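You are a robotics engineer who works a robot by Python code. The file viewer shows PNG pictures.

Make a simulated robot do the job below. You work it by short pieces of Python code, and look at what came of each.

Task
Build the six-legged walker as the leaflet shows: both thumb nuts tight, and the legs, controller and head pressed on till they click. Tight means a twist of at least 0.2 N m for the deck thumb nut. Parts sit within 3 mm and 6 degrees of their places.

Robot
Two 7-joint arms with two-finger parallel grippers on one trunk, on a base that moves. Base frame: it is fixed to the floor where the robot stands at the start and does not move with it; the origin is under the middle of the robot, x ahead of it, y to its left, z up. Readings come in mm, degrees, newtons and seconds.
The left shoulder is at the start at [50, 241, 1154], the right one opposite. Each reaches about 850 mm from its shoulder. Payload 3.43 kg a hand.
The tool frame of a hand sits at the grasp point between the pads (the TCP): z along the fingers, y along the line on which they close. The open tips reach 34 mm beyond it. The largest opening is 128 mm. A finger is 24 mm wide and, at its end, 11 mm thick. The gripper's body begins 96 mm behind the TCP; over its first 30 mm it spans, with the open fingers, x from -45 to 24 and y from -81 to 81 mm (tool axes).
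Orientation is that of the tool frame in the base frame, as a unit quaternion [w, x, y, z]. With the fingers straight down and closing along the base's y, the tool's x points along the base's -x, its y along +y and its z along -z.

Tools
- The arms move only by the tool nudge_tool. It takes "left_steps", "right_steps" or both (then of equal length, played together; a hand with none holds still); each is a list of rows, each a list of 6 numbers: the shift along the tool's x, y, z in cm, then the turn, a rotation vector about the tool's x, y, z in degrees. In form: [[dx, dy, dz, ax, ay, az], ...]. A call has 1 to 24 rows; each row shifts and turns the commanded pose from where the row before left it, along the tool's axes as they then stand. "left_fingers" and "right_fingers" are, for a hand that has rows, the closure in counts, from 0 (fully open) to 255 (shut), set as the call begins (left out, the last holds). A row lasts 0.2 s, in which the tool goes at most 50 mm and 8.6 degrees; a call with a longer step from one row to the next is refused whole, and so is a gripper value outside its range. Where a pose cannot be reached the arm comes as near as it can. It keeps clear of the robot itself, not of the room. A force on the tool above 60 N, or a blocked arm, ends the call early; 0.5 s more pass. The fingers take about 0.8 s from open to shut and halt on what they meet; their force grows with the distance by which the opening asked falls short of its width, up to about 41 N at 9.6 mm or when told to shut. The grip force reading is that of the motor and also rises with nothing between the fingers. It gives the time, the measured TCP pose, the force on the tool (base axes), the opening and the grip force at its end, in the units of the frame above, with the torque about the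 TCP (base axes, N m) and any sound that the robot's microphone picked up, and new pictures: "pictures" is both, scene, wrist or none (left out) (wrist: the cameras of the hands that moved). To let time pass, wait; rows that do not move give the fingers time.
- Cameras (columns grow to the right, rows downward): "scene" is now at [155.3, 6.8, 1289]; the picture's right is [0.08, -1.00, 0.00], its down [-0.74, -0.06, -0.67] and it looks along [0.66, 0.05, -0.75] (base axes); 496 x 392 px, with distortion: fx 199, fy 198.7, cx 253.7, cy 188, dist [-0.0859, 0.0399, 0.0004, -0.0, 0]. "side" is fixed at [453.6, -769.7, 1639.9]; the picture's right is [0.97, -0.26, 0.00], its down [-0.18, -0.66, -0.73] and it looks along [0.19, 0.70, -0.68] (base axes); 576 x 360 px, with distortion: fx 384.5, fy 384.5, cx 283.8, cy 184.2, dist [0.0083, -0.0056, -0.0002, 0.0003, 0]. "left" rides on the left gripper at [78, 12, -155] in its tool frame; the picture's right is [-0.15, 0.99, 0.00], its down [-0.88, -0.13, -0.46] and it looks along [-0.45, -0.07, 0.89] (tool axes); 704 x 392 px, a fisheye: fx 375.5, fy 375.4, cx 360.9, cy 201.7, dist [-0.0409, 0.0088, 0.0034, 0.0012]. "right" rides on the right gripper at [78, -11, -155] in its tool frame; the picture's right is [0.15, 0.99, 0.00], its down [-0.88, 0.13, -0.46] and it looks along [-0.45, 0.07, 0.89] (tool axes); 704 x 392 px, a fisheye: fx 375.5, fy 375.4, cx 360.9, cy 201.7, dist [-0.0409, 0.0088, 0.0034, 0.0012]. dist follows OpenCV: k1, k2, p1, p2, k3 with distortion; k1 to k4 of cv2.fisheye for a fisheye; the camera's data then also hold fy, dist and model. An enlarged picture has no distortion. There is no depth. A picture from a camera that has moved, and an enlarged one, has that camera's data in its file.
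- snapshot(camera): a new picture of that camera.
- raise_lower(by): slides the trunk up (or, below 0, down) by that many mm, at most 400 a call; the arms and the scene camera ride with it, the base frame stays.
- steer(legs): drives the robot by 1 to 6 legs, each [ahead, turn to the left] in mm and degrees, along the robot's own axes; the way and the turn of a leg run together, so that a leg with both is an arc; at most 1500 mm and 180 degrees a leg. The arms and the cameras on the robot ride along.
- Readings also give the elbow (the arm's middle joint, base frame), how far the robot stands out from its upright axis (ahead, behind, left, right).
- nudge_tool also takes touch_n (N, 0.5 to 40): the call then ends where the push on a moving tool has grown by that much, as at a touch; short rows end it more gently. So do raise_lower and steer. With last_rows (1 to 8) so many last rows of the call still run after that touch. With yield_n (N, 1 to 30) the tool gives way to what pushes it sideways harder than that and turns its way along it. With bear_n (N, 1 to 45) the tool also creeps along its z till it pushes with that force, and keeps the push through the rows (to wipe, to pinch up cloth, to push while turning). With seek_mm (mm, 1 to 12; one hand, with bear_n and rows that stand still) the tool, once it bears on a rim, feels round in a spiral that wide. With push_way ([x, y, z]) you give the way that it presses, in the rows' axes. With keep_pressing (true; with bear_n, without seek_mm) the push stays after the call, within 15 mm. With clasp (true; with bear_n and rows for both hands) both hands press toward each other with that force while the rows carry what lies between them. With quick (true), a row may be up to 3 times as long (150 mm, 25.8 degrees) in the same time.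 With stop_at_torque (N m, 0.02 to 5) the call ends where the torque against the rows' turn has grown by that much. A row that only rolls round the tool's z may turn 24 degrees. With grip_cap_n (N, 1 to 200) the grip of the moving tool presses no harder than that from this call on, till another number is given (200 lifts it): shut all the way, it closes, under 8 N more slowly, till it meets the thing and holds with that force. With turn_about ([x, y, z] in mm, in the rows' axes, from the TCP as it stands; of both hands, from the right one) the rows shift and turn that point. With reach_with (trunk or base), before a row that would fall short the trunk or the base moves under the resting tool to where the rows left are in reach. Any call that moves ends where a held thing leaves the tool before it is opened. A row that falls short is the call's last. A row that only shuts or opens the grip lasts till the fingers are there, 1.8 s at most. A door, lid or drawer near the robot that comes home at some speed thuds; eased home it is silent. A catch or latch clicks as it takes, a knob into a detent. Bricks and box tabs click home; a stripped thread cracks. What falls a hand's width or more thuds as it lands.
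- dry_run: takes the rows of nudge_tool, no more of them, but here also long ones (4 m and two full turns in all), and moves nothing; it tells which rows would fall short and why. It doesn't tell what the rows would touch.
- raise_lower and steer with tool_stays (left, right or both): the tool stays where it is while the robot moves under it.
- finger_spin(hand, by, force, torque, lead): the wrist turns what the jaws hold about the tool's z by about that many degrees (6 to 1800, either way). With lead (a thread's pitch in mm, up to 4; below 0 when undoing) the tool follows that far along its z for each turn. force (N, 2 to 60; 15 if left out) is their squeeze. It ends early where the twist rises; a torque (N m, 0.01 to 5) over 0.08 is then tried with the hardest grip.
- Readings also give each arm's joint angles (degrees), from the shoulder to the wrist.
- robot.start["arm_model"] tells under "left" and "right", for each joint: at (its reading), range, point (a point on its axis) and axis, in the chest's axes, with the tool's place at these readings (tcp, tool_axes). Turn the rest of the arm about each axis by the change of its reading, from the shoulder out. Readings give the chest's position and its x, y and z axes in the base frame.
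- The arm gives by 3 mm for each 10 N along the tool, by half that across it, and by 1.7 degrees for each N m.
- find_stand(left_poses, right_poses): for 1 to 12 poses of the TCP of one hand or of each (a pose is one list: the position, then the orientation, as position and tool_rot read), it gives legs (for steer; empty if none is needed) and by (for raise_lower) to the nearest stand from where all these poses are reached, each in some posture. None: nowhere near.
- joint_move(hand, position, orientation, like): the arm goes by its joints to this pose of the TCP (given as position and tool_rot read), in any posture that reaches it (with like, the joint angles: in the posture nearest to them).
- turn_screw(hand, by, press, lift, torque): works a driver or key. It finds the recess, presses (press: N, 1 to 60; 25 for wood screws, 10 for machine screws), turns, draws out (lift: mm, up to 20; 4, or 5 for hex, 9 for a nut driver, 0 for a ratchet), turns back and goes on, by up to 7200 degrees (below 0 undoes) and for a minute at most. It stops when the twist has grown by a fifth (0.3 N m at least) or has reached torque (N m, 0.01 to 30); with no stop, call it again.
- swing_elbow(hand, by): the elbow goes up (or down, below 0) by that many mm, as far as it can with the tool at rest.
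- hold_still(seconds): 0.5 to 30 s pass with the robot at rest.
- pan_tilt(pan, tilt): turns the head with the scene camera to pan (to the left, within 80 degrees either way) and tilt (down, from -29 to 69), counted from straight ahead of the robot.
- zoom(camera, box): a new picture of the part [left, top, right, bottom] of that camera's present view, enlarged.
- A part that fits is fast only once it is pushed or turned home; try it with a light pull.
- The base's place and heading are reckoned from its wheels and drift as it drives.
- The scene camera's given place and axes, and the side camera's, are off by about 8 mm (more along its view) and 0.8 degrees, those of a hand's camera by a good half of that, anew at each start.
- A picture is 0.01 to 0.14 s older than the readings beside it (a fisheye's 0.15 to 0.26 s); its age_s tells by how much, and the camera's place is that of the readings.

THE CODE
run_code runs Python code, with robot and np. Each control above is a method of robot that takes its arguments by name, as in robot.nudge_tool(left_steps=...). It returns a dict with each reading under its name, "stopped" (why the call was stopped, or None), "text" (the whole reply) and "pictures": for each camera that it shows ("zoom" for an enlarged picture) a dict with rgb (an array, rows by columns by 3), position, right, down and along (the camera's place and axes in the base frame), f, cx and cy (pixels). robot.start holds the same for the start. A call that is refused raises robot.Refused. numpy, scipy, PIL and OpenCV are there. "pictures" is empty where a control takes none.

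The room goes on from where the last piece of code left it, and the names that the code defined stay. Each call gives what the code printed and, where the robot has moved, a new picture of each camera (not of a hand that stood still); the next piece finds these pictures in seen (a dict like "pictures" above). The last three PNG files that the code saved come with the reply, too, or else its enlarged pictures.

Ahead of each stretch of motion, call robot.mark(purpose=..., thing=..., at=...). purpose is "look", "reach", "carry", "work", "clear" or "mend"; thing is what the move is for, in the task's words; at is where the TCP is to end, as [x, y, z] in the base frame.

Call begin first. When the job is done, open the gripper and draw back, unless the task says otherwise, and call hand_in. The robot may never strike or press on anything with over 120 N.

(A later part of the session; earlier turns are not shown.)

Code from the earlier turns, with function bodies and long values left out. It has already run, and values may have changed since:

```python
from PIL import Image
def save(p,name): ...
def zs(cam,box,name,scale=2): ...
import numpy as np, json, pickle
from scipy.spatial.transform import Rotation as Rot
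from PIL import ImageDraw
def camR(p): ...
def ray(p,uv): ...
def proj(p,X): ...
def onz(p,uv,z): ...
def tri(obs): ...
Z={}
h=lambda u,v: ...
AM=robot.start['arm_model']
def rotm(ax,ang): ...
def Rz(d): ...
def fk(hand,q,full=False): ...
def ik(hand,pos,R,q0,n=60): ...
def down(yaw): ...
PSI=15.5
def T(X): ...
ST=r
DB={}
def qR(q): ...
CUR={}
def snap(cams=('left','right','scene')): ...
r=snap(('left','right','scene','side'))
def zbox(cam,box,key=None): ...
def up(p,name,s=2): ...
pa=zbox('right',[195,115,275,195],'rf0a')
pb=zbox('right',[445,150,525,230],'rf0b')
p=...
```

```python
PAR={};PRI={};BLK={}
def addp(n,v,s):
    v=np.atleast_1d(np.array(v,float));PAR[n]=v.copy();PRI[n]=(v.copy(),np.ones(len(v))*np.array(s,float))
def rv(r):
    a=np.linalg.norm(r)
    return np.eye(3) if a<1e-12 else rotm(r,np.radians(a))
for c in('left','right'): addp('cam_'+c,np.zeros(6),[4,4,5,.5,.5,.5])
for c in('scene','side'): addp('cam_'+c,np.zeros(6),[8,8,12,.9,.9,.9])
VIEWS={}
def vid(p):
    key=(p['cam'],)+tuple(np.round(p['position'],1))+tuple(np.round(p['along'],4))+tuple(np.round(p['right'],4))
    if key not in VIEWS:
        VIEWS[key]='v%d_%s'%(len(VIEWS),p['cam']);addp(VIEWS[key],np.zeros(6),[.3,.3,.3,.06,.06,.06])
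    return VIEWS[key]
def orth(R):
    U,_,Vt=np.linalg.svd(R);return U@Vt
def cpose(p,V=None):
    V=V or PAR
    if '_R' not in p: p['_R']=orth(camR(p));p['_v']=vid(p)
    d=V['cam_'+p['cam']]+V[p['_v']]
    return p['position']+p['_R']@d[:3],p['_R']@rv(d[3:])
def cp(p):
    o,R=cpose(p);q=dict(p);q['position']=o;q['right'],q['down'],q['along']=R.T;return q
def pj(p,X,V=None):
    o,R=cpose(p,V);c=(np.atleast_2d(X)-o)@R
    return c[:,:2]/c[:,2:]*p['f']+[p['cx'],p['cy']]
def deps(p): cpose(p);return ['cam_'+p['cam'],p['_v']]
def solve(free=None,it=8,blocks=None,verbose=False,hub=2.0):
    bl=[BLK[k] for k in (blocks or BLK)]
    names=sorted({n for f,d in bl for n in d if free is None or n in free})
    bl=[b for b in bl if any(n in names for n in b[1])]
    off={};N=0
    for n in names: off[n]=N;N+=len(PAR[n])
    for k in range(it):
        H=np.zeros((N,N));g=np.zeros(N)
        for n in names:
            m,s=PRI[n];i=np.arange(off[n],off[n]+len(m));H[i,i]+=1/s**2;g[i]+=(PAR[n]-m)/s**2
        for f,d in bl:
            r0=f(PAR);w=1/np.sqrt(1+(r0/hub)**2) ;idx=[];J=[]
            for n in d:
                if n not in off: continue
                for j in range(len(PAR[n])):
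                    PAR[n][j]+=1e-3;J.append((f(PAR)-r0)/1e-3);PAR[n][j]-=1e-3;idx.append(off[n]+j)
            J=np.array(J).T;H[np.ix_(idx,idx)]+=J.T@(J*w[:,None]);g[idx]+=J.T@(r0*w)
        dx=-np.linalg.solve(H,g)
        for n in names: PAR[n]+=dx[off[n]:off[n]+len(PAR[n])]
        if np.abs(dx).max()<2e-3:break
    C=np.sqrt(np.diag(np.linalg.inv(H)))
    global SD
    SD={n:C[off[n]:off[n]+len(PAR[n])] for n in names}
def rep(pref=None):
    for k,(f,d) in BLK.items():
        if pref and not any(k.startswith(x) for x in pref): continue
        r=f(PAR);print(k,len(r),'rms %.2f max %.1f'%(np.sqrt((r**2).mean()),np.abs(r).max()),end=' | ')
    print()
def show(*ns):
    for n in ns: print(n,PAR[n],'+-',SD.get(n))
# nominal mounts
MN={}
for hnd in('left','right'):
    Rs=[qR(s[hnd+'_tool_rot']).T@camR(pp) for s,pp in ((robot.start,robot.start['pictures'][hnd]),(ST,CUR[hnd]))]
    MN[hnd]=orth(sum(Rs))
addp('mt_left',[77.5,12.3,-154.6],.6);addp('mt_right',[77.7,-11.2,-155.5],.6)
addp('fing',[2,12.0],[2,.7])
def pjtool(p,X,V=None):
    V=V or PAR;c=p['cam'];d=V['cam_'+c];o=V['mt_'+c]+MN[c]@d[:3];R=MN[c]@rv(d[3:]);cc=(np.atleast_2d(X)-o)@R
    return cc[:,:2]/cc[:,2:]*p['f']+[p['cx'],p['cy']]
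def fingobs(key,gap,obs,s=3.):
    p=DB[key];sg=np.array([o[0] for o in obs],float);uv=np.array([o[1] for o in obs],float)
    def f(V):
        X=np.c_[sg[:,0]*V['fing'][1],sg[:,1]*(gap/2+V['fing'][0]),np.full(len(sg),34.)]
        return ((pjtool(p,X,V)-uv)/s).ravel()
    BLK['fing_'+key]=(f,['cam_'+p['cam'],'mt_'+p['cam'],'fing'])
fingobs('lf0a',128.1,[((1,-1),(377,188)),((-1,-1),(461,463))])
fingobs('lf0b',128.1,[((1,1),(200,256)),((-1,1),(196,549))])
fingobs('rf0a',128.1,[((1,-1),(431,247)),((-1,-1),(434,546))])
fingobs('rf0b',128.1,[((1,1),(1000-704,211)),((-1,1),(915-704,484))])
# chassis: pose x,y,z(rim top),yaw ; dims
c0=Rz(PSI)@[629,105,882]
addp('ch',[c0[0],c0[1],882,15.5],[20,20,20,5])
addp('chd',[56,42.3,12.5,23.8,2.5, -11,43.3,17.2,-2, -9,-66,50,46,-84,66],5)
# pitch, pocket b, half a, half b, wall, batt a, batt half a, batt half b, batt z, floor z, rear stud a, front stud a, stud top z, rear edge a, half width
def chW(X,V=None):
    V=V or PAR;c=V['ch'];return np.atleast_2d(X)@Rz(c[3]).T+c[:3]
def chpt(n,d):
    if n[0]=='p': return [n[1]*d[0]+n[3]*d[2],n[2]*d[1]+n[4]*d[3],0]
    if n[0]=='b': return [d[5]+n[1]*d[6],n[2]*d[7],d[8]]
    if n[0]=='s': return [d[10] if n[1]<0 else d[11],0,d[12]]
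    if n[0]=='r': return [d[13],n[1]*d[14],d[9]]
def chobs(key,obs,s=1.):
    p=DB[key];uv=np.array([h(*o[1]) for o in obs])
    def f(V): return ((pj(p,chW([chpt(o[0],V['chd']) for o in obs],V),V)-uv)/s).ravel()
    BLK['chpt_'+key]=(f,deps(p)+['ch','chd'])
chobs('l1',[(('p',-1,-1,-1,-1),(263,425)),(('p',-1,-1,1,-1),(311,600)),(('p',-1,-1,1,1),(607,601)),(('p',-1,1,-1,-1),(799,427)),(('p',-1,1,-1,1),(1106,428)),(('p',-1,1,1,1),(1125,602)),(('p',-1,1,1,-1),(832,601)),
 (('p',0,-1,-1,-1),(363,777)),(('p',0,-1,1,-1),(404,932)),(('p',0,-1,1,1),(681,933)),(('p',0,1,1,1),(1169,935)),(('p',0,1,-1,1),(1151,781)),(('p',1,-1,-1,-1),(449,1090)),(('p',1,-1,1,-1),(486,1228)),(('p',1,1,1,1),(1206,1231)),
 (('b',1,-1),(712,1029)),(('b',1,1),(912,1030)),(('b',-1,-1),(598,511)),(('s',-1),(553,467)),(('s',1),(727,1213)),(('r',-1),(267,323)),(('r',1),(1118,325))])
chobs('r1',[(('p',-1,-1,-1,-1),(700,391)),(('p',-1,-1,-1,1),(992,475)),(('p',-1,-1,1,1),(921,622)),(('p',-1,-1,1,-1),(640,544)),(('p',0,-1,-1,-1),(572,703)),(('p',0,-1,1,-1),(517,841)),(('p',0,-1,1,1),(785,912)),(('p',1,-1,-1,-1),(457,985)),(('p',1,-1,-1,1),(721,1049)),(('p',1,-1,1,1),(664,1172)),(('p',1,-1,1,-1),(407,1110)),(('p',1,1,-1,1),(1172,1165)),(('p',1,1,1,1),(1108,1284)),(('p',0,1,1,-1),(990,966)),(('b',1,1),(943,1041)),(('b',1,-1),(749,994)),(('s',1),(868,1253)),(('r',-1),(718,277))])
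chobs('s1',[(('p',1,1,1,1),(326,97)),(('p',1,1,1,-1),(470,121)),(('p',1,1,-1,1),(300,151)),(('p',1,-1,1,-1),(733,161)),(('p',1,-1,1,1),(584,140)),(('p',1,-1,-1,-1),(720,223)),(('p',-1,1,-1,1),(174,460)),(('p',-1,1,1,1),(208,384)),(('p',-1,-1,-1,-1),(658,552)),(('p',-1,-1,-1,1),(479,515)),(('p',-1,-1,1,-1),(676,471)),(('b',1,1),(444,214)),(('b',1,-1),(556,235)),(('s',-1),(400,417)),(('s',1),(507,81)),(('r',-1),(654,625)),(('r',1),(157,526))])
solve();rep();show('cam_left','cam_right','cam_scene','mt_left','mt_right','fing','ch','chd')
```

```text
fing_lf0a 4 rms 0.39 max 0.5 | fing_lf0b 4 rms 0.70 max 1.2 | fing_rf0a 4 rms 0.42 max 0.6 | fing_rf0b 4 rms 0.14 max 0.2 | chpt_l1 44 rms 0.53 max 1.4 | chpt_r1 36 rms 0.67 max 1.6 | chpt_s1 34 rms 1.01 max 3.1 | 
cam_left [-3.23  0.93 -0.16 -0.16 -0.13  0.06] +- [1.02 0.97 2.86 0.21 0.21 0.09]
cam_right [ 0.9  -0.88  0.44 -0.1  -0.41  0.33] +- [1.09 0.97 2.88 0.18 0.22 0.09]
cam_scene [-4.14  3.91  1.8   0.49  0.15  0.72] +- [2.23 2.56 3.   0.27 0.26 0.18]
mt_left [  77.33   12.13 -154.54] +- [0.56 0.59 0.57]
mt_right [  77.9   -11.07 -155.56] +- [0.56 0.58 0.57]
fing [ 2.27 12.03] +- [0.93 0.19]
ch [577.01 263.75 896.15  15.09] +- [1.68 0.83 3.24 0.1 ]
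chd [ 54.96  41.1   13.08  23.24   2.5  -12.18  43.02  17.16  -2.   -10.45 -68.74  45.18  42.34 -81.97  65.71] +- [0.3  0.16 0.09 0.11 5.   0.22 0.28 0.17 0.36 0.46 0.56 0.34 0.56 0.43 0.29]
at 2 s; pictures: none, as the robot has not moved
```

```python
from scipy.ndimage import map_coordinates,gaussian_filter,gaussian_filter1d
def isred(c): return (c[...,0]>1.6*c[...,1])&(c[...,0]>1.6*c[...,2])&(c[...,1]<1.35*c[...,2]+8)
def edges(key,name,segfn,dp,rad=3.,n=3,s=1.,test=None,thr=2.0,P=None,near=True):
    p=DB[key];P=P or pj
    if '_g' not in p: p['_g']=gaussian_filter(p['rgb'].astype(float),(.6,.6,0))
    img=p['_g'];S=np.array(segfn(PAR));U=P(p,S.reshape(-1,3)).reshape(-1,2,2);I=[];M=[]
    o=np.arange(-rad-2,rad+2.01,.25)
    for i,(a,b) in enumerate(U):
        L=np.linalg.norm(b-a)
        if L<3: continue
        t=(b-a)/L;nr=np.array([-t[1],t[0]]);nn=max(1,min(n,int(L/8)))
        for k in range(nn):
            ts=.1+.8*(k+np.linspace(0.05,.95,9))/nn;c=a+np.outer(ts,b-a);pts=c[:,None,:]+o[None,:,None]*nr
            if pts.min()<1 or pts[...,0].max()>img.shape[1]-2 or pts[...,1].max()>img.shape[0]-2: continue
            pr=np.stack([map_coordinates(img[...,ch],[pts[...,1],pts[...,0]],order=1) for ch in range(3)],-1)
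            if test and not test(pr): continue
            g=np.linalg.norm(gaussian_filter1d(pr.mean(0),2,axis=0,order=1),axis=1)*4
            js=[j for j in range(8,len(o)-8) if g[j]>=g[j-1] and g[j]>g[j+1] and g[j]>thr]
            if not js: continue
            j=max(js,key=lambda j:g[j]*(np.exp(-.5*(o[j]/(rad*.8))**2) if near else 1))
            dj=.5*(g[j-1]-g[j+1])/(g[j-1]-2*g[j]+g[j+1])
            I.append(i);M.append(c.mean(0)+nr*(o[j]+.25*dj))
    if not I: BLK.pop(name+'_'+key,None);return 0
    I=np.array(I);M=np.array(M)
    def f(V):
        U=P(p,np.array(segfn(V)).reshape(-1,3),V).reshape(-1,2,2)[I];t=U[:,1]-U[:,0];t/=np.linalg.norm(t,axis=1)[:,None];e=M-U[:,0]
        return (t[:,0]*e[:,1]-t[:,1]*e[:,0])/s
    BLK[name+'_'+key]=(f,(deps(p) if P is pj else ['cam_'+p['cam'],'mt_'+p['cam']])+list(dp));p['_m_'+name]=M
    return len(I)
def rect(a,b,ha,hb,z):
    c=[[a-ha,b-hb,z],[a+ha,b-hb,z],[a+ha,b+hb,z],[a-ha,b+hb,z]]
    return [[c[i],c[(i+1)%4]] for i in range(4)]
def chsegs(V,rows=None):
    d=V['chd'];S=[]
    for i in(-1,0,1):
        for j in(-1,1):
            if rows is not None and (i,j) not in rows: continue
            S+=rect(i*d[0],j*d[1],d[2],d[3],0)+rect(i*d[0],j*d[1],d[2]-d[4],d[3]-d[4],0)
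    if rows is None or 'b' in rows: S+=rect(d[5],0,d[6],d[7],d[8])[1::2]+rect(d[5],0,d[6]-d[4],d[7]-d[4],d[8])
    return chW(np.array(S).reshape(-1,3),V).reshape(-1,2,3)
def over(key,name,segs=None,pts=None,s=2,marks=None,crop=None,P=None,col=(0,255,0)):
    p=DB[key];P=P or pj;im=Image.fromarray(p['rgb']);im=im.resize((int(im.width*s),int(im.height*s)),Image.LANCZOS);dr=ImageDraw.Draw(im)
    tf=lambda u:(u+.5)*s-.5
    if segs is not None:
        for a,b in tf(P(p,np.array(segs).reshape(-1,3))).reshape(-1,2,2): dr.line([tuple(a),tuple(b)],fill=col,width=1)
    if pts is not None:
        for u in tf(P(p,pts)): dr.line([(u[0]-4,u[1]),(u[0]+4,u[1])],fill=(0,255,255));dr.line([(u[0],u[1]-4),(u[0],u[1]+4)],fill=(0,255,255))
    if marks:
        for u in tf(p.get('_m_'+marks,np.zeros((0,2)))): dr.ellipse([u[0]-1.5,u[1]-1.5,u[0]+1.5,u[1]+1.5],fill=(255,255,0))
    if crop: im=im.crop(crop)
    if name: im.save(name)
    return im
redt=lambda pr:isred(pr).mean()>.97
for it in range(3):
    for k in('l1','r1','s1'): edges(k,'che',chsegs,['ch','chd'],rad=2.5,s=1.2,test=redt)
    solve()
rep();show('cam_left','cam_right','cam_scene','fing','ch','chd')
over('r1','a.png',chsegs(PAR),marks='che',crop=(350,330,1250,1320))
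pa=zbox('right',[500,120,590,200],'rb1');pb=zbox('scene',[160,222,220,276],'sb1');pc=zbox('left',[255,0,345,70],'lb1')
up(pb,'b.png',2);Image.fromarray(np.hstack([pa['rgb'],pc['rgb']])).save('c.png')
```

```text
fing_lf0a 4 rms 0.38 max 0.5 | fing_lf0b 4 rms 0.64 max 1.0 | fing_rf0a 4 rms 0.38 max 0.6 | fing_rf0b 4 rms 0.17 max 0.2 | chpt_l1 44 rms 0.66 max 1.8 | chpt_r1 36 rms 0.96 max 2.8 | chpt_s1 34 rms 1.32 max 3.8 | che_l1 130 rms 0.32 max 0.9 | che_r1 116 rms 0.36 max 0.9 | che_s1 142 rms 0.47 max 1.9 | 
cam_left [-3.7   0.64 -0.37 -0.22  0.    0.1 ] +- [0.92 0.84 2.85 0.17 0.18 0.08]
cam_right [ 0.34 -0.74  0.37 -0.08 -0.27  0.35] +- [0.95 0.86 2.88 0.14 0.18 0.08]
cam_scene [-6.37  2.24  4.05  0.33  0.32  0.62] +- [1.64 2.01 2.88 0.2  0.19 0.13]
fing [ 2.32 12.04] +- [0.93 0.19]
ch [576.79 264.24 896.3   15.06] +- [1.51 0.77 3.   0.09]
chd [ 54.92  41.    13.26  23.25   2.71 -12.03  43.21  17.18  -2.03 -10.56 -68.51  45.13  42.41 -81.64  65.56] +- [0.25 0.14 0.07 0.09 0.04 0.13 0.21 0.11 0.21 0.43 0.49 0.32 0.49 0.37 0.27]
at 2 s; pictures: a.png, b.png, c.png
```

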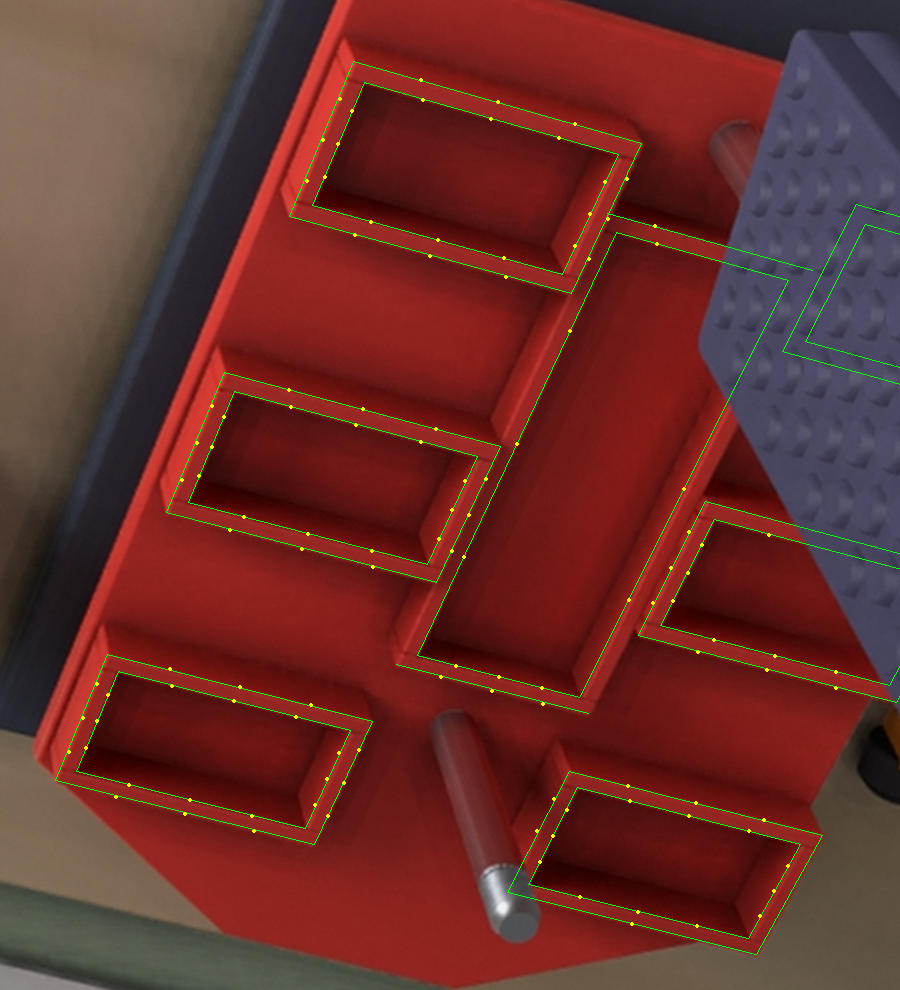

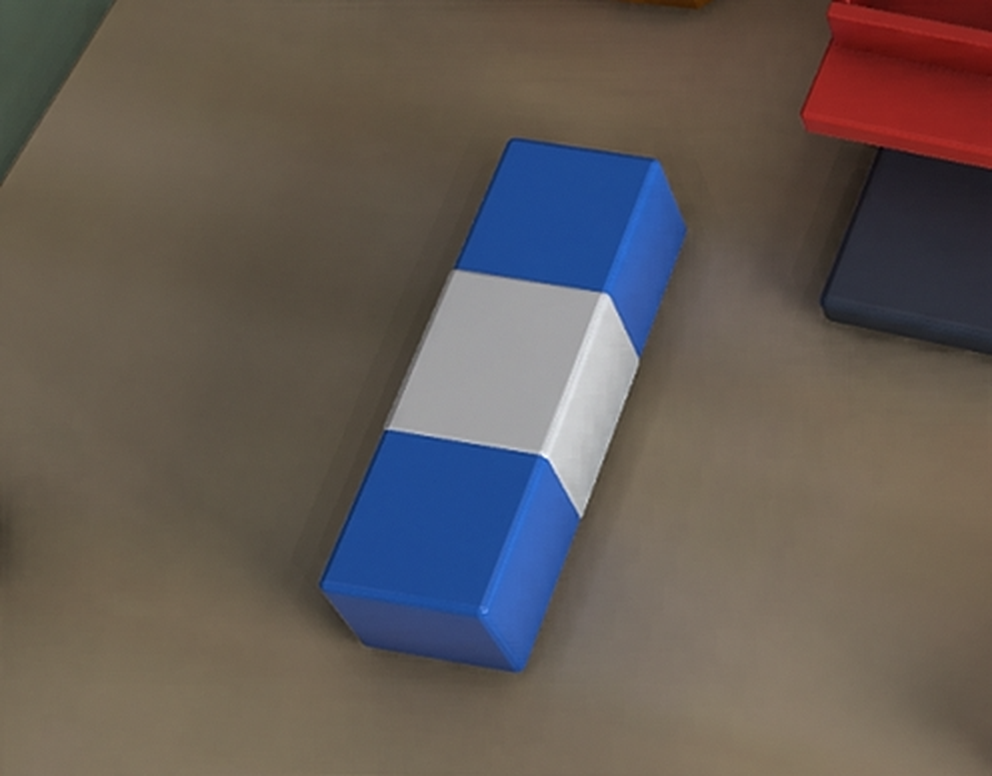

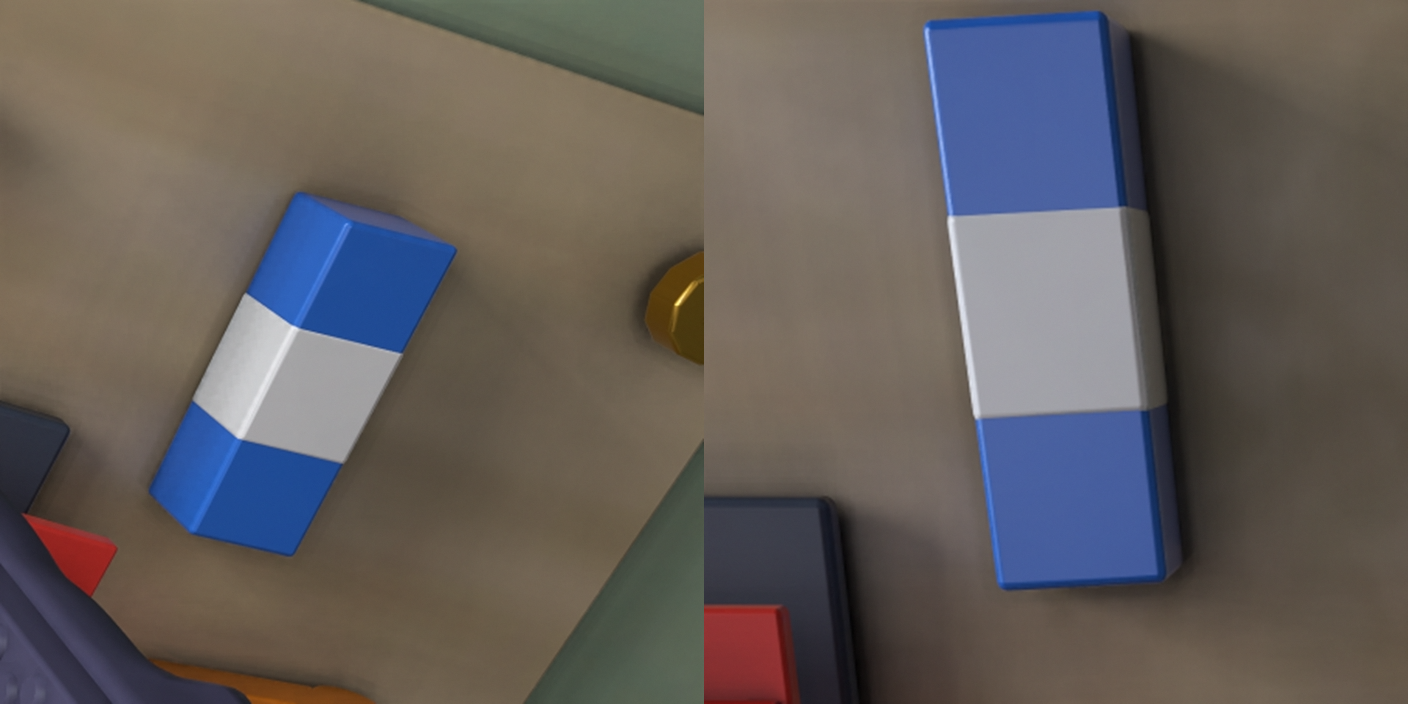

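```python
addp('bz',[830],[15])
def objW(name,X,V=None):
    V=V or PAR;c=V[name];return np.atleast_2d(X)@Rz(c[2]).T+[c[0],c[1],V['bz'][0]]
def boxedges(d,cam_local,z0=0,sil=False):
    hx,hy,H=d[0]/2,d[1]/2,d[2]
    vis={'x+':cam_local[0]>hx,'x-':cam_local[0]<-hx,'y+':cam_local[1]>hy,'y-':cam_local[1]<-hy,'z+':cam_local[2]>z0+H,'z-':cam_local[2]<z0}
    E=[]
    for sx in(1,-1):
        for sy in(1,-1): E.append(((sx,sy,0),(sx,sy,1),'x+' if sx>0 else 'x-','y+' if sy>0 else 'y-'))
        for sz in(0,1):
            E.append(((sx,-1,sz),(sx,1,sz),'x+' if sx>0 else 'x-','z+' if sz else 'z-'))
            E.append(((-1,sx,sz),(1,sx,sz),'y+' if sx>0 else 'y-','z+' if sz else 'z-'))
    return np.array([e[:2] for e in E if (vis[e[2]]!=vis[e[3]] if sil else (vis[e[2]] or vis[e[3]]))],float)
def boxfn(name,dn,key,sil=True):
    o,_=cpose(DB[key]);c=PAR[name];loc=Rz(-c[2])@(o-[c[0],c[1],PAR['bz'][0]]);E=boxedges(PAR[dn],loc,sil=sil)
    return lambda V:objW(name,E.reshape(-1,3)*(V[dn][:3]*[.5,.5,1]),V).reshape(-1,2,3)
def boxobs(key,name,dn,obs,s=2.,sc=1):
    p=DB[key];uv=(np.array([o[1] for o in obs],float)+.5)/sc-.5;G=np.array([o[0] for o in obs],float)
    BLK[name+'pt_'+key]=(lambda V:((pj(p,objW(name,G*(V[dn][:3]*[.5,.5,1]),V),V)-uv)/s).ravel(),deps(p)+[name,dn,'bz'])
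addp('bat',[432,342,15],[30,30,30]);addp('batd',[80,28,26],[3,3,5])
boxobs('sb1','bat','batd',[((1,1,1),(511,138)),((1,-1,1),(657,158)),((1,-1,0),(688,226)),((-1,1,1),(319,587)),((-1,-1,1),(483,612)),((-1,-1,0),(522,673)),((-1,1,0),(362,646))],sc=2)
boxobs('rb1','bat','batd',[((-1,-1,0),(299,191)),((-1,-1,1),(349,224)),((-1,1,1),(458,247)),((1,1,1),(293,557)),((1,-1,1),(193,534)),((1,-1,0),(148,492))])
boxobs('lb1','bat','batd',[((-1,-1,1),(924-704,20)),((-1,1,1),(1105-704,11)),((1,-1,1),(1001-704,590)),((1,1,1),(1165-704,581)),((-1,1,0),(1131-704,33))])
solve();show('bat','batd','bz')
for it in range(2):
    for k in('sb1','rb1','lb1'): edges(k,'bate',boxfn('bat','batd',k),['bat','batd','bz'],rad=3,s=1.2)
    solve()
rep(['bat']);show('bat','batd','bz','ch','cam_left','cam_right')
S0={'left':{k[5:]:v for k,v in ST.items() if k.startswith('left_')},'right':{k[6:]:v for k,v in ST.items() if k.startswith('right_')}}
print(S0['left'])
```

```text
bat [430.69 336.14  18.03] +- [1.27 0.85 0.17]
batd [79.32 27.03 25.27] +- [0.37 0.25 0.62]
bz [835.43] +- [3.07]
batpt_sb1 14 rms 0.44 max 0.9 | batpt_rb1 12 rms 0.85 max 1.6 | batpt_lb1 10 rms 1.10 max 2.6 | bate_sb1 18 rms 0.33 max 0.8 | bate_rb1 18 rms 0.33 max 0.9 | bate_lb1 16 rms 0.70 max 1.1 | 
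bat [430.64 336.04  18.03] +- [1.24 0.83 0.14]
batd [79.46 26.72 25.69] +- [0.3  0.16 0.35]
bz [834.91] +- [2.95]
ch [577.09 264.19 896.11  15.08] +- [1.3  0.74 2.79 0.08]
cam_left [-3.68  0.92 -0.2  -0.19 -0.    0.07] +- [0.8  0.81 2.81 0.16 0.14 0.08]
cam_right [ 0.59 -1.23  0.7  -0.16 -0.33  0.33] +- [0.82 0.7  2.84 0.11 0.14 0.08]
{'position': [483.9, 428.3, 1142.9], 'tool_rot': [0.0, -0.206, 0.979, 0.0], 'ft_force': [-0.1, -0.5, 0.4], 'wrist_torque': [0.0, 0.0, -0.01], 'finger_gap': 128.1, 'gripper_force': 0.1, 'joint angles': [135.9, 44.1, -111.2, 95.1, 122.7, -99.6, 47.7], 'elbow': [210.0, 533.1, 1319.6]}
at 2 s; pictures: none, as the robot has not moved
```

```python
def zat(cam,X,half,key=None,minpx=None):
    "zoom on world point X, half size in mm"
    p=CUR[cam];X=np.array(X,float);R=camR(p);d=X-p['position'];e1=np.cross(R[:,1],d);e1/=np.linalg.norm(e1);e2=np.cross(d,e1);e2/=np.linalg.norm(e2)
    U=proj(cp(p),[X+half*e1,X-half*e1,X+half*e2,X-half*e2]);H,W=p['rgb'].shape[:2]
    box=[max(0,U[:,0].min()),max(0,U[:,1].min()),min(W,U[:,0].max()),min(H,U[:,1].max())]
    return zbox(cam,box,key)
p=zbox('right',[100,0,215,110],'r1a');up(p,'a.png',1.5)
p=zbox('right',[40,0,125,150],'r1b');up(p,'b.png',1.5)
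p=zbox('scene',[380,190,496,370],'s1a');up(p,'c.png',2)
p=zbox('side',[230,200,430,360],'d1a')
p=zbox('left',[0,120,140,215],'l1a')
```

```text
at 2 s; pictures: a.png, b.png, c.png
```

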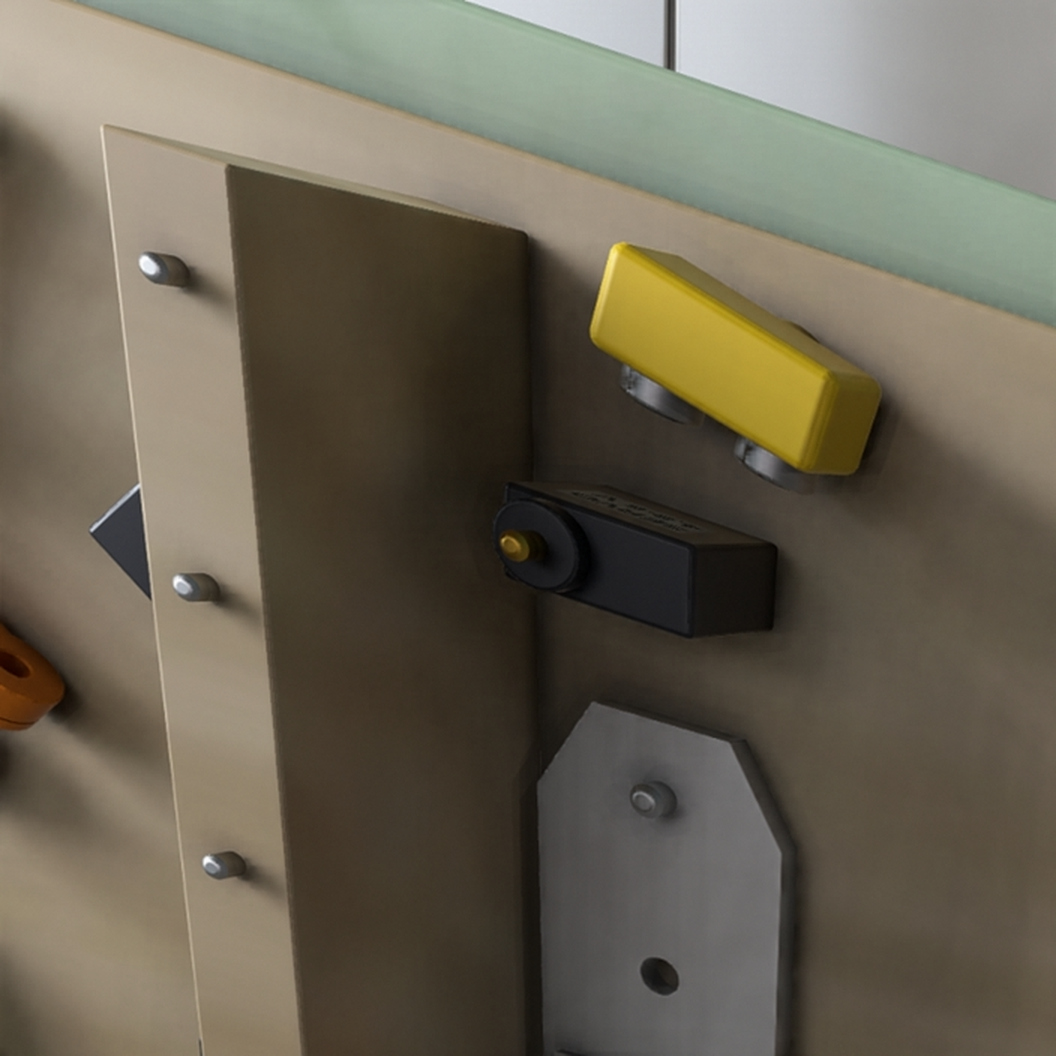

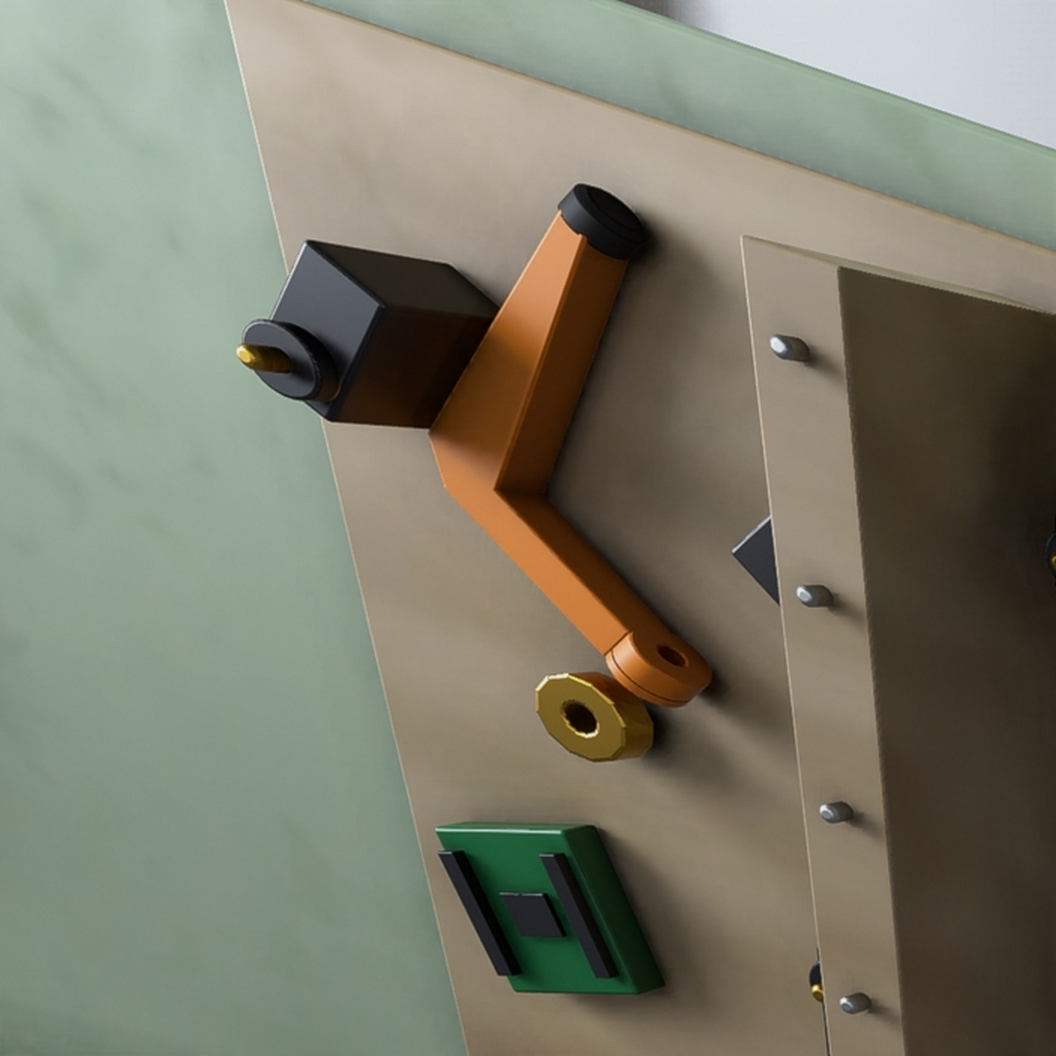

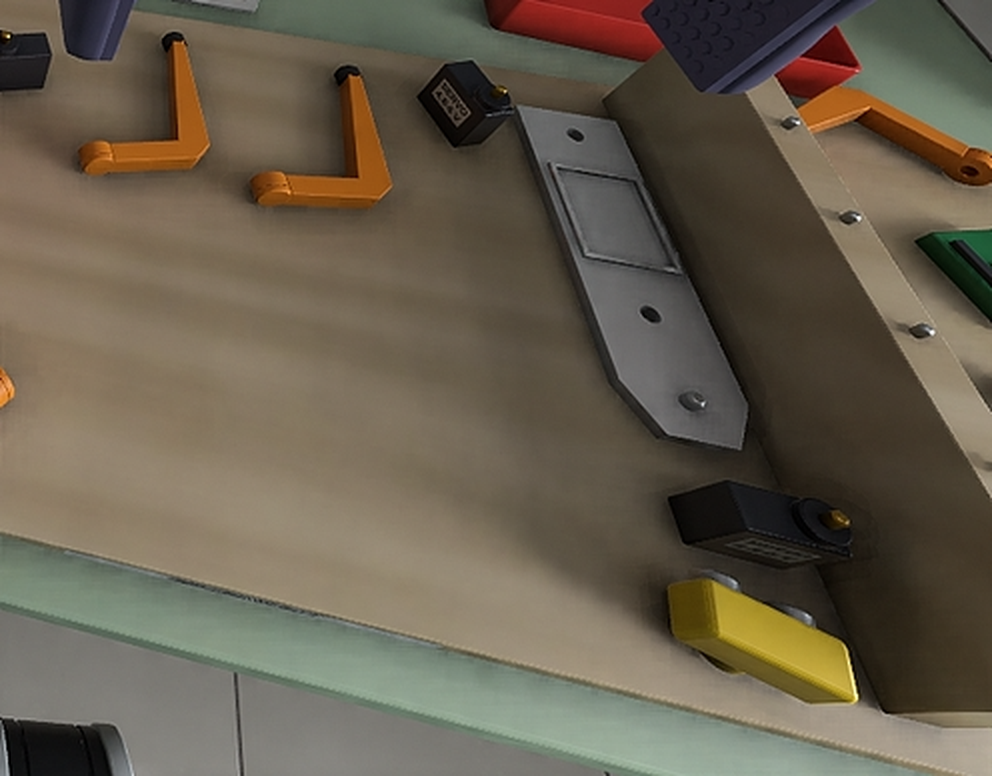

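```python
for k in('sideL','sideR'): DB[k]=dict(Z[k]);DB[k]['cam']='side'
def px(u,sc): return (np.array(u,float)+.5)/sc-.5
def ptobs(name,obs,s=1.5):
    "obs: (key,uv,scale)"
    if name not in PAR:
        X,_=tri([(cp(DB[k]),px(u,sc)) for k,u,sc in obs]);addp(name,X,100)
    for k,u,sc in obs:
        def f(V,p=DB[k],uv=px(u,sc)): return (pj(p,V[name],V)[0]-uv)/s
        BLK['pt_'+name+'_'+k]=(f,deps(DB[k])+[name])
chobs('sideL',[(('s',-1),(397,153)),(('s',1),(592,91)),(('r',-1),(436,305)),(('r',1),(340,178))])
ptobs('peg1',[('sideR',(267,290),2),('r1a',(147,265),1.5),('r1b',(777,345),1.5)])
ptobs('peg2',[('sideR',(361,246),2),('r1a',(180,586),1.5),('r1b',(803,594),1.5)])
ptobs('peg3',[('sideR',(450,204),2),('r1a',(210,866),1.5),('r1b',(826,812),1.5),('s1a',(929,329),2)])
ptobs('peg4',[('sideR',(536,164),2),('r1b',(845,1003),1.5),('s1a',(856,214),2)])
ptobs('rackA',[('sideR',(226,299),2),('r1a',(228,166),1.5),('r1b',(838,267),1.5)])
ptobs('rackB',[('sideR',(243,331),2),('r1a',(102,124),1.5),('r1b',(741,236),1.5)])
ptobs('nut2p',[('sideR',(615,453),2),('r1b',(578,717),1.5)])
solve();rep(['pt_','chpt_side']);show('cam_side','peg1','peg2','peg3','peg4','rackA','rackB','nut2p')
for it in range(2):
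    edges('sideL','che',chsegs,['ch','chd'],rad=2,s=1.5,test=redt);solve()
zt=PAR['bz'][0]+37
def TT(X): return np.atleast_2d(X)@Rz(-15).T
for n,k,uv,tip in [('sv2','sideR',[(514,58),(552,18),(575,27),(538,68)],(538,36)),('sv4','sideR',[(398,382),(412,315),(448,320),(436,386)],(427,322)),('sv5','sideR',[(574,265),(636,228),(655,250),(592,290)],(603,246)),('sv6','sideR',[(456,545),(541,545),(541,578),(456,577)],(522,550))]:
    X=onz(cp(DB[k]),px(uv,2),zt);t=onz(cp(DB[k]),px(tip,2),zt+13);c=X.mean(0);print(n,c,TT(c),np.degrees(np.arctan2(*(t-c)[1::-1])),np.linalg.norm(X-np.roll(X,1,0),axis=1))
print(TT([PAR[n] for n in('peg1','peg2','peg3','peg4','rackA','rackB')]))
print('deck',TT(onz(cp(DB['s1a']),px([(516,105),(617,120),(748,405),(741,448),(660,433),(614,378)],2),PAR['bz'][0]+4)))
```

```text
chpt_sideL 8 rms 0.32 max 0.5 | pt_peg1_sideR 2 rms 0.19 max 0.3 | pt_peg1_r1a 2 rms 0.11 max 0.2 | pt_peg1_r1b 2 rms 0.14 max 0.2 | pt_peg2_sideR 2 rms 0.06 max 0.1 | pt_peg2_r1a 2 rms 0.20 max 0.2 | pt_peg2_r1b 2 rms 0.24 max 0.3 | pt_peg3_sideR 2 rms 0.06 max 0.1 | pt_peg3_r1a 2 rms 0.24 max 0.3 | pt_peg3_r1b 2 rms 0.16 max 0.2 | pt_peg3_s1a 2 rms 0.29 max 0.4 | pt_peg4_sideR 2 rms 0.18 max 0.2 | pt_peg4_r1b 2 rms 0.19 max 0.3 | pt_peg4_s1a 2 rms 0.24 max 0.2 | pt_rackA_sideR 2 rms 0.31 max 0.4 | pt_rackA_r1a 2 rms 0.25 max 0.3 | pt_rackA_r1b 2 rms 0.31 max 0.4 | pt_rackB_sideR 2 rms 0.23 max 0.3 | pt_rackB_r1a 2 rms 0.14 max 0.2 | pt_rackB_r1b 2 rms 0.25 max 0.3 | pt_nut2p_sideR 2 rms 0.03 max 0.0 | pt_nut2p_r1b 2 rms 0.01 max 0.0 | 
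cam_side [ 2.05 -1.11 -1.64  0.66  0.14  0.05] +- [5.17 6.09 7.48 0.31 0.27 0.27]
peg1 [ 543.17 -260.69  926.34] +- [1.5  2.46 3.52]
peg2 [ 595.38 -246.74  926.11] +- [1.71 2.36 3.51]
peg3 [ 647.51 -232.69  925.78] +- [1.95 2.25 3.44]
peg4 [ 699.6  -218.94  925.42] +- [2.28 2.19 3.46]
rackA [ 521.84 -255.92  919.47] +- [1.42 2.43 3.57]
rackB [ 527.23 -276.26  919.06] +- [1.45 2.56 3.56]
nut2p [ 701.44 -351.06  849.7 ] +- [2.39 3.05 3.95]
sv2 [757.09 -89.54 871.95] [[ 708.11 -282.43  871.95]] -144.60432050271933 [16.41 43.22 15.86 43.38]
sv4 [ 620.54 -283.37  871.95] [[ 526.05 -434.32  871.95]] 63.575061200205916 [19.68 41.92 19.36 41.06]
sv5 [ 738.84 -254.18  871.95] [[ 647.88 -436.75  871.95]] 177.22657635422695 [18.46 44.71 17.47 45.9 ]
sv6 [ 621.26 -404.8   871.95] [[ 495.32 -551.8   871.95]] -22.03335595099562 [16.06 40.62 16.6  40.01]
[[ 457.52 -393.66  924.38]
 [ 511.8  -393.7   924.15]
 [ 566.03 -393.59  923.89]
 [ 620.2  -393.84  923.51]
 [ 438.06 -383.5   917.47]
 [ 438.   -404.66  917.03]]
deck [[ 726.91 -321.62  838.95]
 [ 728.18 -380.91  838.95]
 [ 555.53 -380.38  838.95]
 [ 532.92 -367.68  838.95]
 [ 531.84 -332.15  838.95]
 [ 555.27 -319.87  838.95]]
at 2 s; pictures: none, as the robot has not moved
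```

```python
from scipy.spatial.transform import Slerp
LOG=[];STATE={}
def upd(r):
    for k,v in r.items():
        if k not in('pictures','text'): STATE[k]=v
    for c,p in r.get('pictures',{}).items():
        if c!='zoom': CUR[c]=p
upd(ST)
def rpose(hand): return np.array(STATE[hand+'_position'],float),qR(STATE[hand+'_tool_rot'])
def tpose(hand,p=None,V=None):
    "tool pose from the hand camera's given pose"
    V=V or PAR;p=p or CUR[hand];R=orth(camR(p))@MN[hand].T
    return p['position']-R@V['mt_'+hand],R
def rvd(R): return np.degrees(Rot.from_matrix(R).as_rotvec())
def plan(start,wps,v=44.,w=7.6,n=None,blend=40.,ease=True):
    "smooth path through waypoints [(pos,R)], -> list of poses"
    P=[start[0]]+[np.array(x[0],float) for x in wps];Rs=[start[1]]+[x[1] for x in wps]
    dl=[max(np.linalg.norm(P[i+1]-P[i])/v,np.linalg.norm(rvd(Rs[i].T@Rs[i+1]))/w,1e-3) for i in range(len(wps))]
    s=np.r_[0,np.cumsum(dl)];L=s[-1];ss=np.linspace(0,L,600)
    Pp=np.stack([np.interp(ss,s,np.array(P)[:,k]) for k in range(3)],1);Q=Slerp(s,Rot.from_matrix(Rs))(ss).as_quat()
    for i in range(1,len(Q)):
        if Q[i]@Q[i-1]<0:Q[i]*=-1
    if len(wps)>1 and blend>0:
        sg=min(blend/v/3/L*600,60);pad=int(4*sg)+1
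        def sm(A):
            B=np.r_[2*A[0]-A[pad:0:-1],A,2*A[-1]-A[-2:-pad-2:-1]];return gaussian_filter1d(B,sg,axis=0)[pad:-pad]
        Pp=sm(Pp);Q=sm(Q)
    N=n or min(24,max(1,int(np.ceil(L+(2 if ease and L>.6 else 0)))))
    a=min(2.,max(N-L,0)) if ease else 0
    tt=np.linspace(0,N,2001);vel=np.minimum(1,np.minimum(tt,N-tt)/max(min(a,N/2),1e-6));cs=np.r_[0,np.cumsum((vel[1:]+vel[:-1])/2)];u=np.interp(np.arange(1,N+1),tt,cs/cs[-1])*L
    return [(np.array([np.interp(x,ss,Pp[:,k]) for k in range(3)]),Rot.from_quat([np.interp(x,ss,Q[:,k]) for k in range(4)]).as_matrix()) for x in u]
def torows(start,poses):
    p,R=start;rows=[]
    for q,S in poses:
        rows.append([float(x) for x in np.r_[R.T@(q-p)/10,rvd(R.T@S)]]);p,R=q,S
    return rows
def chest(): return np.array(STATE['chest position']),np.array(STATE['chest axes']).T
def simq(hand,poses,q=None):
    o,C=chest();q=np.array(q if q is not None else STATE[hand+'_joint angles']);worst=0
    for p,R in poses:
        q,e,er=ik(hand,C.T@(p-o),C.T@R,q,n=6);worst=max(worst,e)
    return q,worst
def yawof(R): return np.degrees(np.arctan2(-R[1,0],-R[0,0]))
def cnt(gap): return int(round(np.clip(255*(1-gap/128.1),0,255)))
def cur(hand): return rpose(hand)
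def status(r,hands):
    for hd in hands:
        p,R=rpose(hd);s=''
        if hd in r.get('pictures',{}):
            p2,R2=tpose(hd);s=' cam-read %s %s'%(p2-p,rvd(R2@R.T))
        print(hd,p,'yaw %.2f'%yawof(R),'z',np.round(np.degrees(R[:2,2]),2),'F',STATE[hd+'_ft_force'],'T',STATE[hd+'_wrist_torque'],'gap',STATE[hd+'_finger_gap'],STATE[hd+'_gripper_force'],'q',np.round(STATE[hd+'_joint angles']).astype(int),s)
    ex=[l for l in r['text'].split('\n') if not l.startswith(('left_','right_','trunk','robot x','stands','chest','head pan','clock'))]
    print('t',r.get('clock'),'stopped',r['stopped'],ex)
def go(left=None,right=None,lg=None,rg=None,dry=False,v=44.,w=7.6,blend=40.,n=None,ease=True,hold=0,**kw):
    W={k:x for k,x in(('left',left),('right',right)) if x is not None};st={k:cur(k) for k in W}
    N=n or max(len(plan(st[k],W[k],v,w,None,blend,ease)) for k in W)
    PS={k:plan(st[k],W[k],v,w,N,blend,ease) for k in W};a={k+'_steps':torows(st[k],PS[k])+[[0.]*6]*hold for k in W}
    if dry:
        print(N,'rows',robot.dry_run(**a)['text'])
        for k in W: print(k,'sim',*simq(k,PS[k]))
        return
    if lg is not None:a['left_fingers']=cnt(lg)
    if rg is not None:a['right_fingers']=cnt(rg)
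    kw.setdefault('pictures','wrist')
    r=robot.nudge_tool(**a,**kw);upd(r)
    LOG.append({k:(W[k][-1],rpose(k),tpose(k)) for k in W});status(r,W)
    return r
b=PAR['bat']
LW=[([b[0],b[1],950],down(b[2]))]
RW=[([621,-400,1060],down(-22))]
go(LW,RW,dry=True)
for yaw,X in((-75,chW([-55,-41,60])[0]),(105,chW([-55,41,60])[0]),(105,chW([0,41,60])[0]),(-75,chW([55,-41,60])[0]),(-75,chW([0,41,60])[0])):
    q0,_=simq('right',plan(cur('right'),RW));print(yaw,*simq('right',plan(RW[0],[(X,down(yaw))]),q0))
```

```text
14 rows right hand would fall short: row 8, 9, 10, 11, 12, 13, 14 (row 8: joint 1, 6 at its end (1 is at the shoulder); short by 29.0 mm and 3.0 degrees; another posture of the arm reaches the last pose; with reach_with the robot looks for a place from which the rows are in reach)
left sim [ 108.58   48.46 -103.38  127.86  100.12  -83.14   71.72] 0.0020006014183322164
right sim [  64.73  117.64  -49.79  104.73  -74.07  103.57 -141.27] 47.59325628932642
-75 [-65.65 147.    70.78 104.54 -69.31  71.26   4.74] 123.78810945594068
105 [ -66.    147.     74.65   97.72  -70.16   72.54 -170.74] 215.08637121131972
105 [ -66.    147.     74.64   88.63  -69.24   74.8  -172.  ] 232.72514699403158
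-75 [-66.   147.    66.73  84.7  -65.94  73.44 -14.21] 164.72073548807958
-75 [-66.   147.    70.78  89.06 -67.33  71.95  -0.37] 228.6715992818828
at 2 s; pictures: scene, side
```

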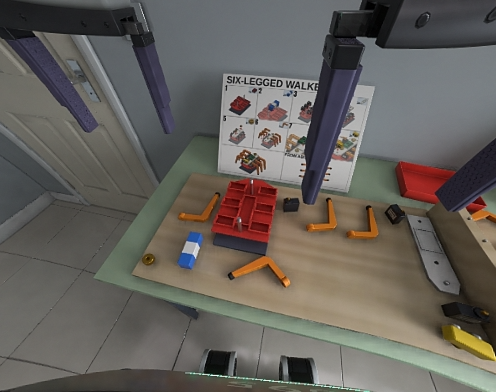

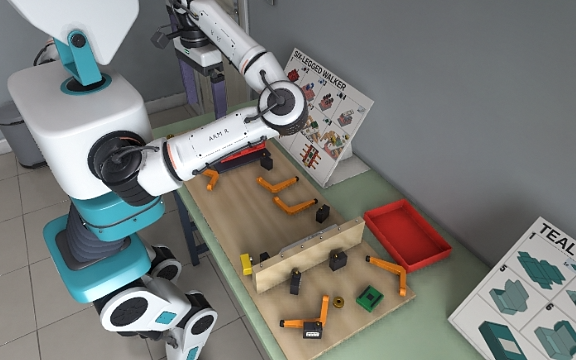

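```python
def ik(hand,pos,R,q0,n=60):
    m=AM[hand];lo,hi=np.array(m['range']).T;q=np.array(q0,float)
    for it in range(n):
        p,Rt,P,A=fk(hand,q,True)
        e=np.r_[(pos-p)/300,Rot.from_matrix(R@Rt.T).as_rotvec()]
        J=np.r_[np.cross(A,p-P).T/300,A.T];x=(q-(lo+hi)/2)/((hi-lo)/2);g=-0.08*x**7;act=np.ones(7)
        for _ in range(3):
            Ja=J*act;Ji=Ja.T@np.linalg.inv(Ja@Ja.T+1e-4*np.eye(6));dq=Ji@e+(np.eye(7)-Ji@Ja)@(g*act)
            s=np.abs(dq).max()
            if s>0.3:dq*=0.3/s
            bad=((q>=hi-.01)&(dq>0))|((q<=lo+.01)&(dq<0))
            if not bad.any():break
            act[bad]=0
        q=np.clip(q+np.degrees(dq),lo,hi)
    p,Rt=fk(hand,q)
    return q,np.linalg.norm(pos-p),np.degrees(np.linalg.norm(Rot.from_matrix(R@Rt.T).as_rotvec()))
def drychain(hand,wps,dz=0,sim=True):
    st=cur(hand);W=[(np.array(p,float)-[0,0,dz],R) for p,R in wps]
    # split turns over 100 deg
    rows=torows(st,W);t=robot.dry_run(**{hand+'_steps':rows})['text'];print(t)
    if sim:
        q=None;s=st
        for x in W:
            q,e=simq(hand,plan(s,[x]),q);s=x;print('   ',np.round(q).astype(int),'%.0f'%e)
for dz in(0,70):
    print('dz',dz)
    drychain('right',[([600,-200,1010],down(0)),([621,-400,990],down(-22)),([621,-405,890],down(-22)),([621,-400,1000],down(-22)),(chW([-55,-41,100])[0],down(-75)),(chW([-55,-41,45])[0],down(-75)),(chW([55,-41,100])[0],down(-75)),(chW([0,41,100])[0],down(15)),(chW([0,41,100])[0],down(105))],dz)
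```

```text
dz 0
right hand would fall short: row 9 (row 9: joint 7 at its end (1 is at the shoulder); short by 1.0 mm and 15.0 degrees; another posture of the arm reaches the last pose; with reach_with the robot looks for a place from which the rows are in reach)
    [ 111   93  -90  131  -76  107 -117] 0
    [  89  116  -75  109  -85  102 -140] 0
    [  78  117  -88  110  -88   80 -141] 0
    [  73  118  -65  109  -79   97 -141] 0
    [103  11 -89  97 -77  91   5] 0
    [101  11 -97  99 -80  84   6] 0
    [105   7 -97  73 -75  90 -17] 0
    [106  -6 -96  67 -73  89 -99] 0
    [  93    6  -83   70  -83   98 -172] 83
dz 70
right hand would fall short: row 9 (row 9: joint 7 at its end (1 is at the shoulder); short by 0.0 mm and 14.0 degrees; another posture of the arm reaches the last pose; with reach_with the robot looks for a place from which the rows are in reach)
    [ 100   96  -95  134  -87   95 -119] 0
    [  87  117  -88  111  -89   89 -140] 0
    [  79  113 -101  107  -92   68 -140] 0
    [  77  118  -80  111  -85   86 -140] 0
    [ 92  11 -91  99 -88  89   6] 0
    [ 90  11 -98  98 -92  82   7] 0
    [ 95   8 -96  75 -84  86 -15] 0
    [ 96  -5 -97  70 -81  85 -97] 0
    [  82    7  -78   73 -100   99 -172] 99
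at 2 s; pictures: scene, side
```

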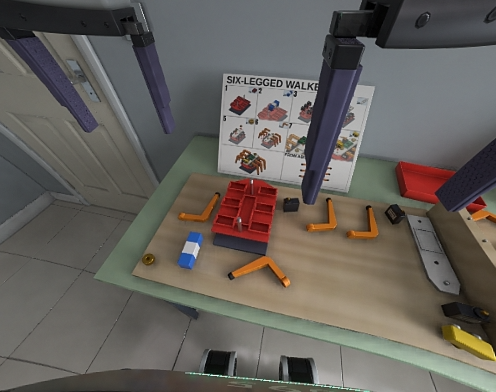

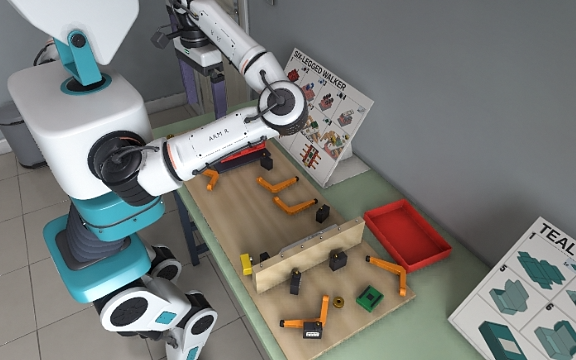

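```python
_go=go
def go(left=None,right=None,force=False,**kw):
    if not kw.get('dry'):
        W={k:x for k,x in(('left',left),('right',right)) if x is not None};st={k:cur(k) for k in W}
        v,w,bl,ea=kw.get('v',44.),kw.get('w',7.6),kw.get('blend',40.),kw.get('ease',True)
        N=kw.get('n') or max(len(plan(st[k],W[k],v,w,None,bl,ea)) for k in W)
        t=robot.dry_run(**{k+'_steps':torows(st[k],plan(st[k],W[k],v,w,N,bl,ea)) for k in W})['text']
        if 'short' in t and not force: raise RuntimeError(t)
    return _go(left,right,**kw)
robot.mark(purpose='reach',thing='battery and first servo',at=[431,336,950])
r=go([([b[0],b[1],950],down(b[2]))],[([600,-200,1010],down(0)),([621,-400,990],down(-22))],lg=50,rg=44,blend=120)
```

```text
left [429.9 335.3 948.3] yaw 18.42 z [0.21 0.15] F [0.6, -0.9, -0.4] T [-0.03, -0.03, -0.02] gap 50.0 0.2 q [ 123   45 -120  128  105  -72   70]  cam-read [ 1.5  -1.33  1.26] [ 0.02 -0.03 -0.16]
right [ 620.1 -400.8  989.8] yaw -22.15 z [-0.34  0.07] F [-0.6, -0.4, 0.2] T [-0.03, 0.0, 0.0] gap 44.3 0.1 q [  87  116  -75  110  -84  102 -140]  cam-read [ 0.47 -1.17  0.29] [-0.07 -0.18  0.01]
t 5.2 stopped None ["left joints allow a turn about the tool's z of: [240.0, -110.0]", "right joints allow a turn about the tool's z of: [310.0, -30.0]"]
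at 5 s; pictures: scene, right, left, side
```

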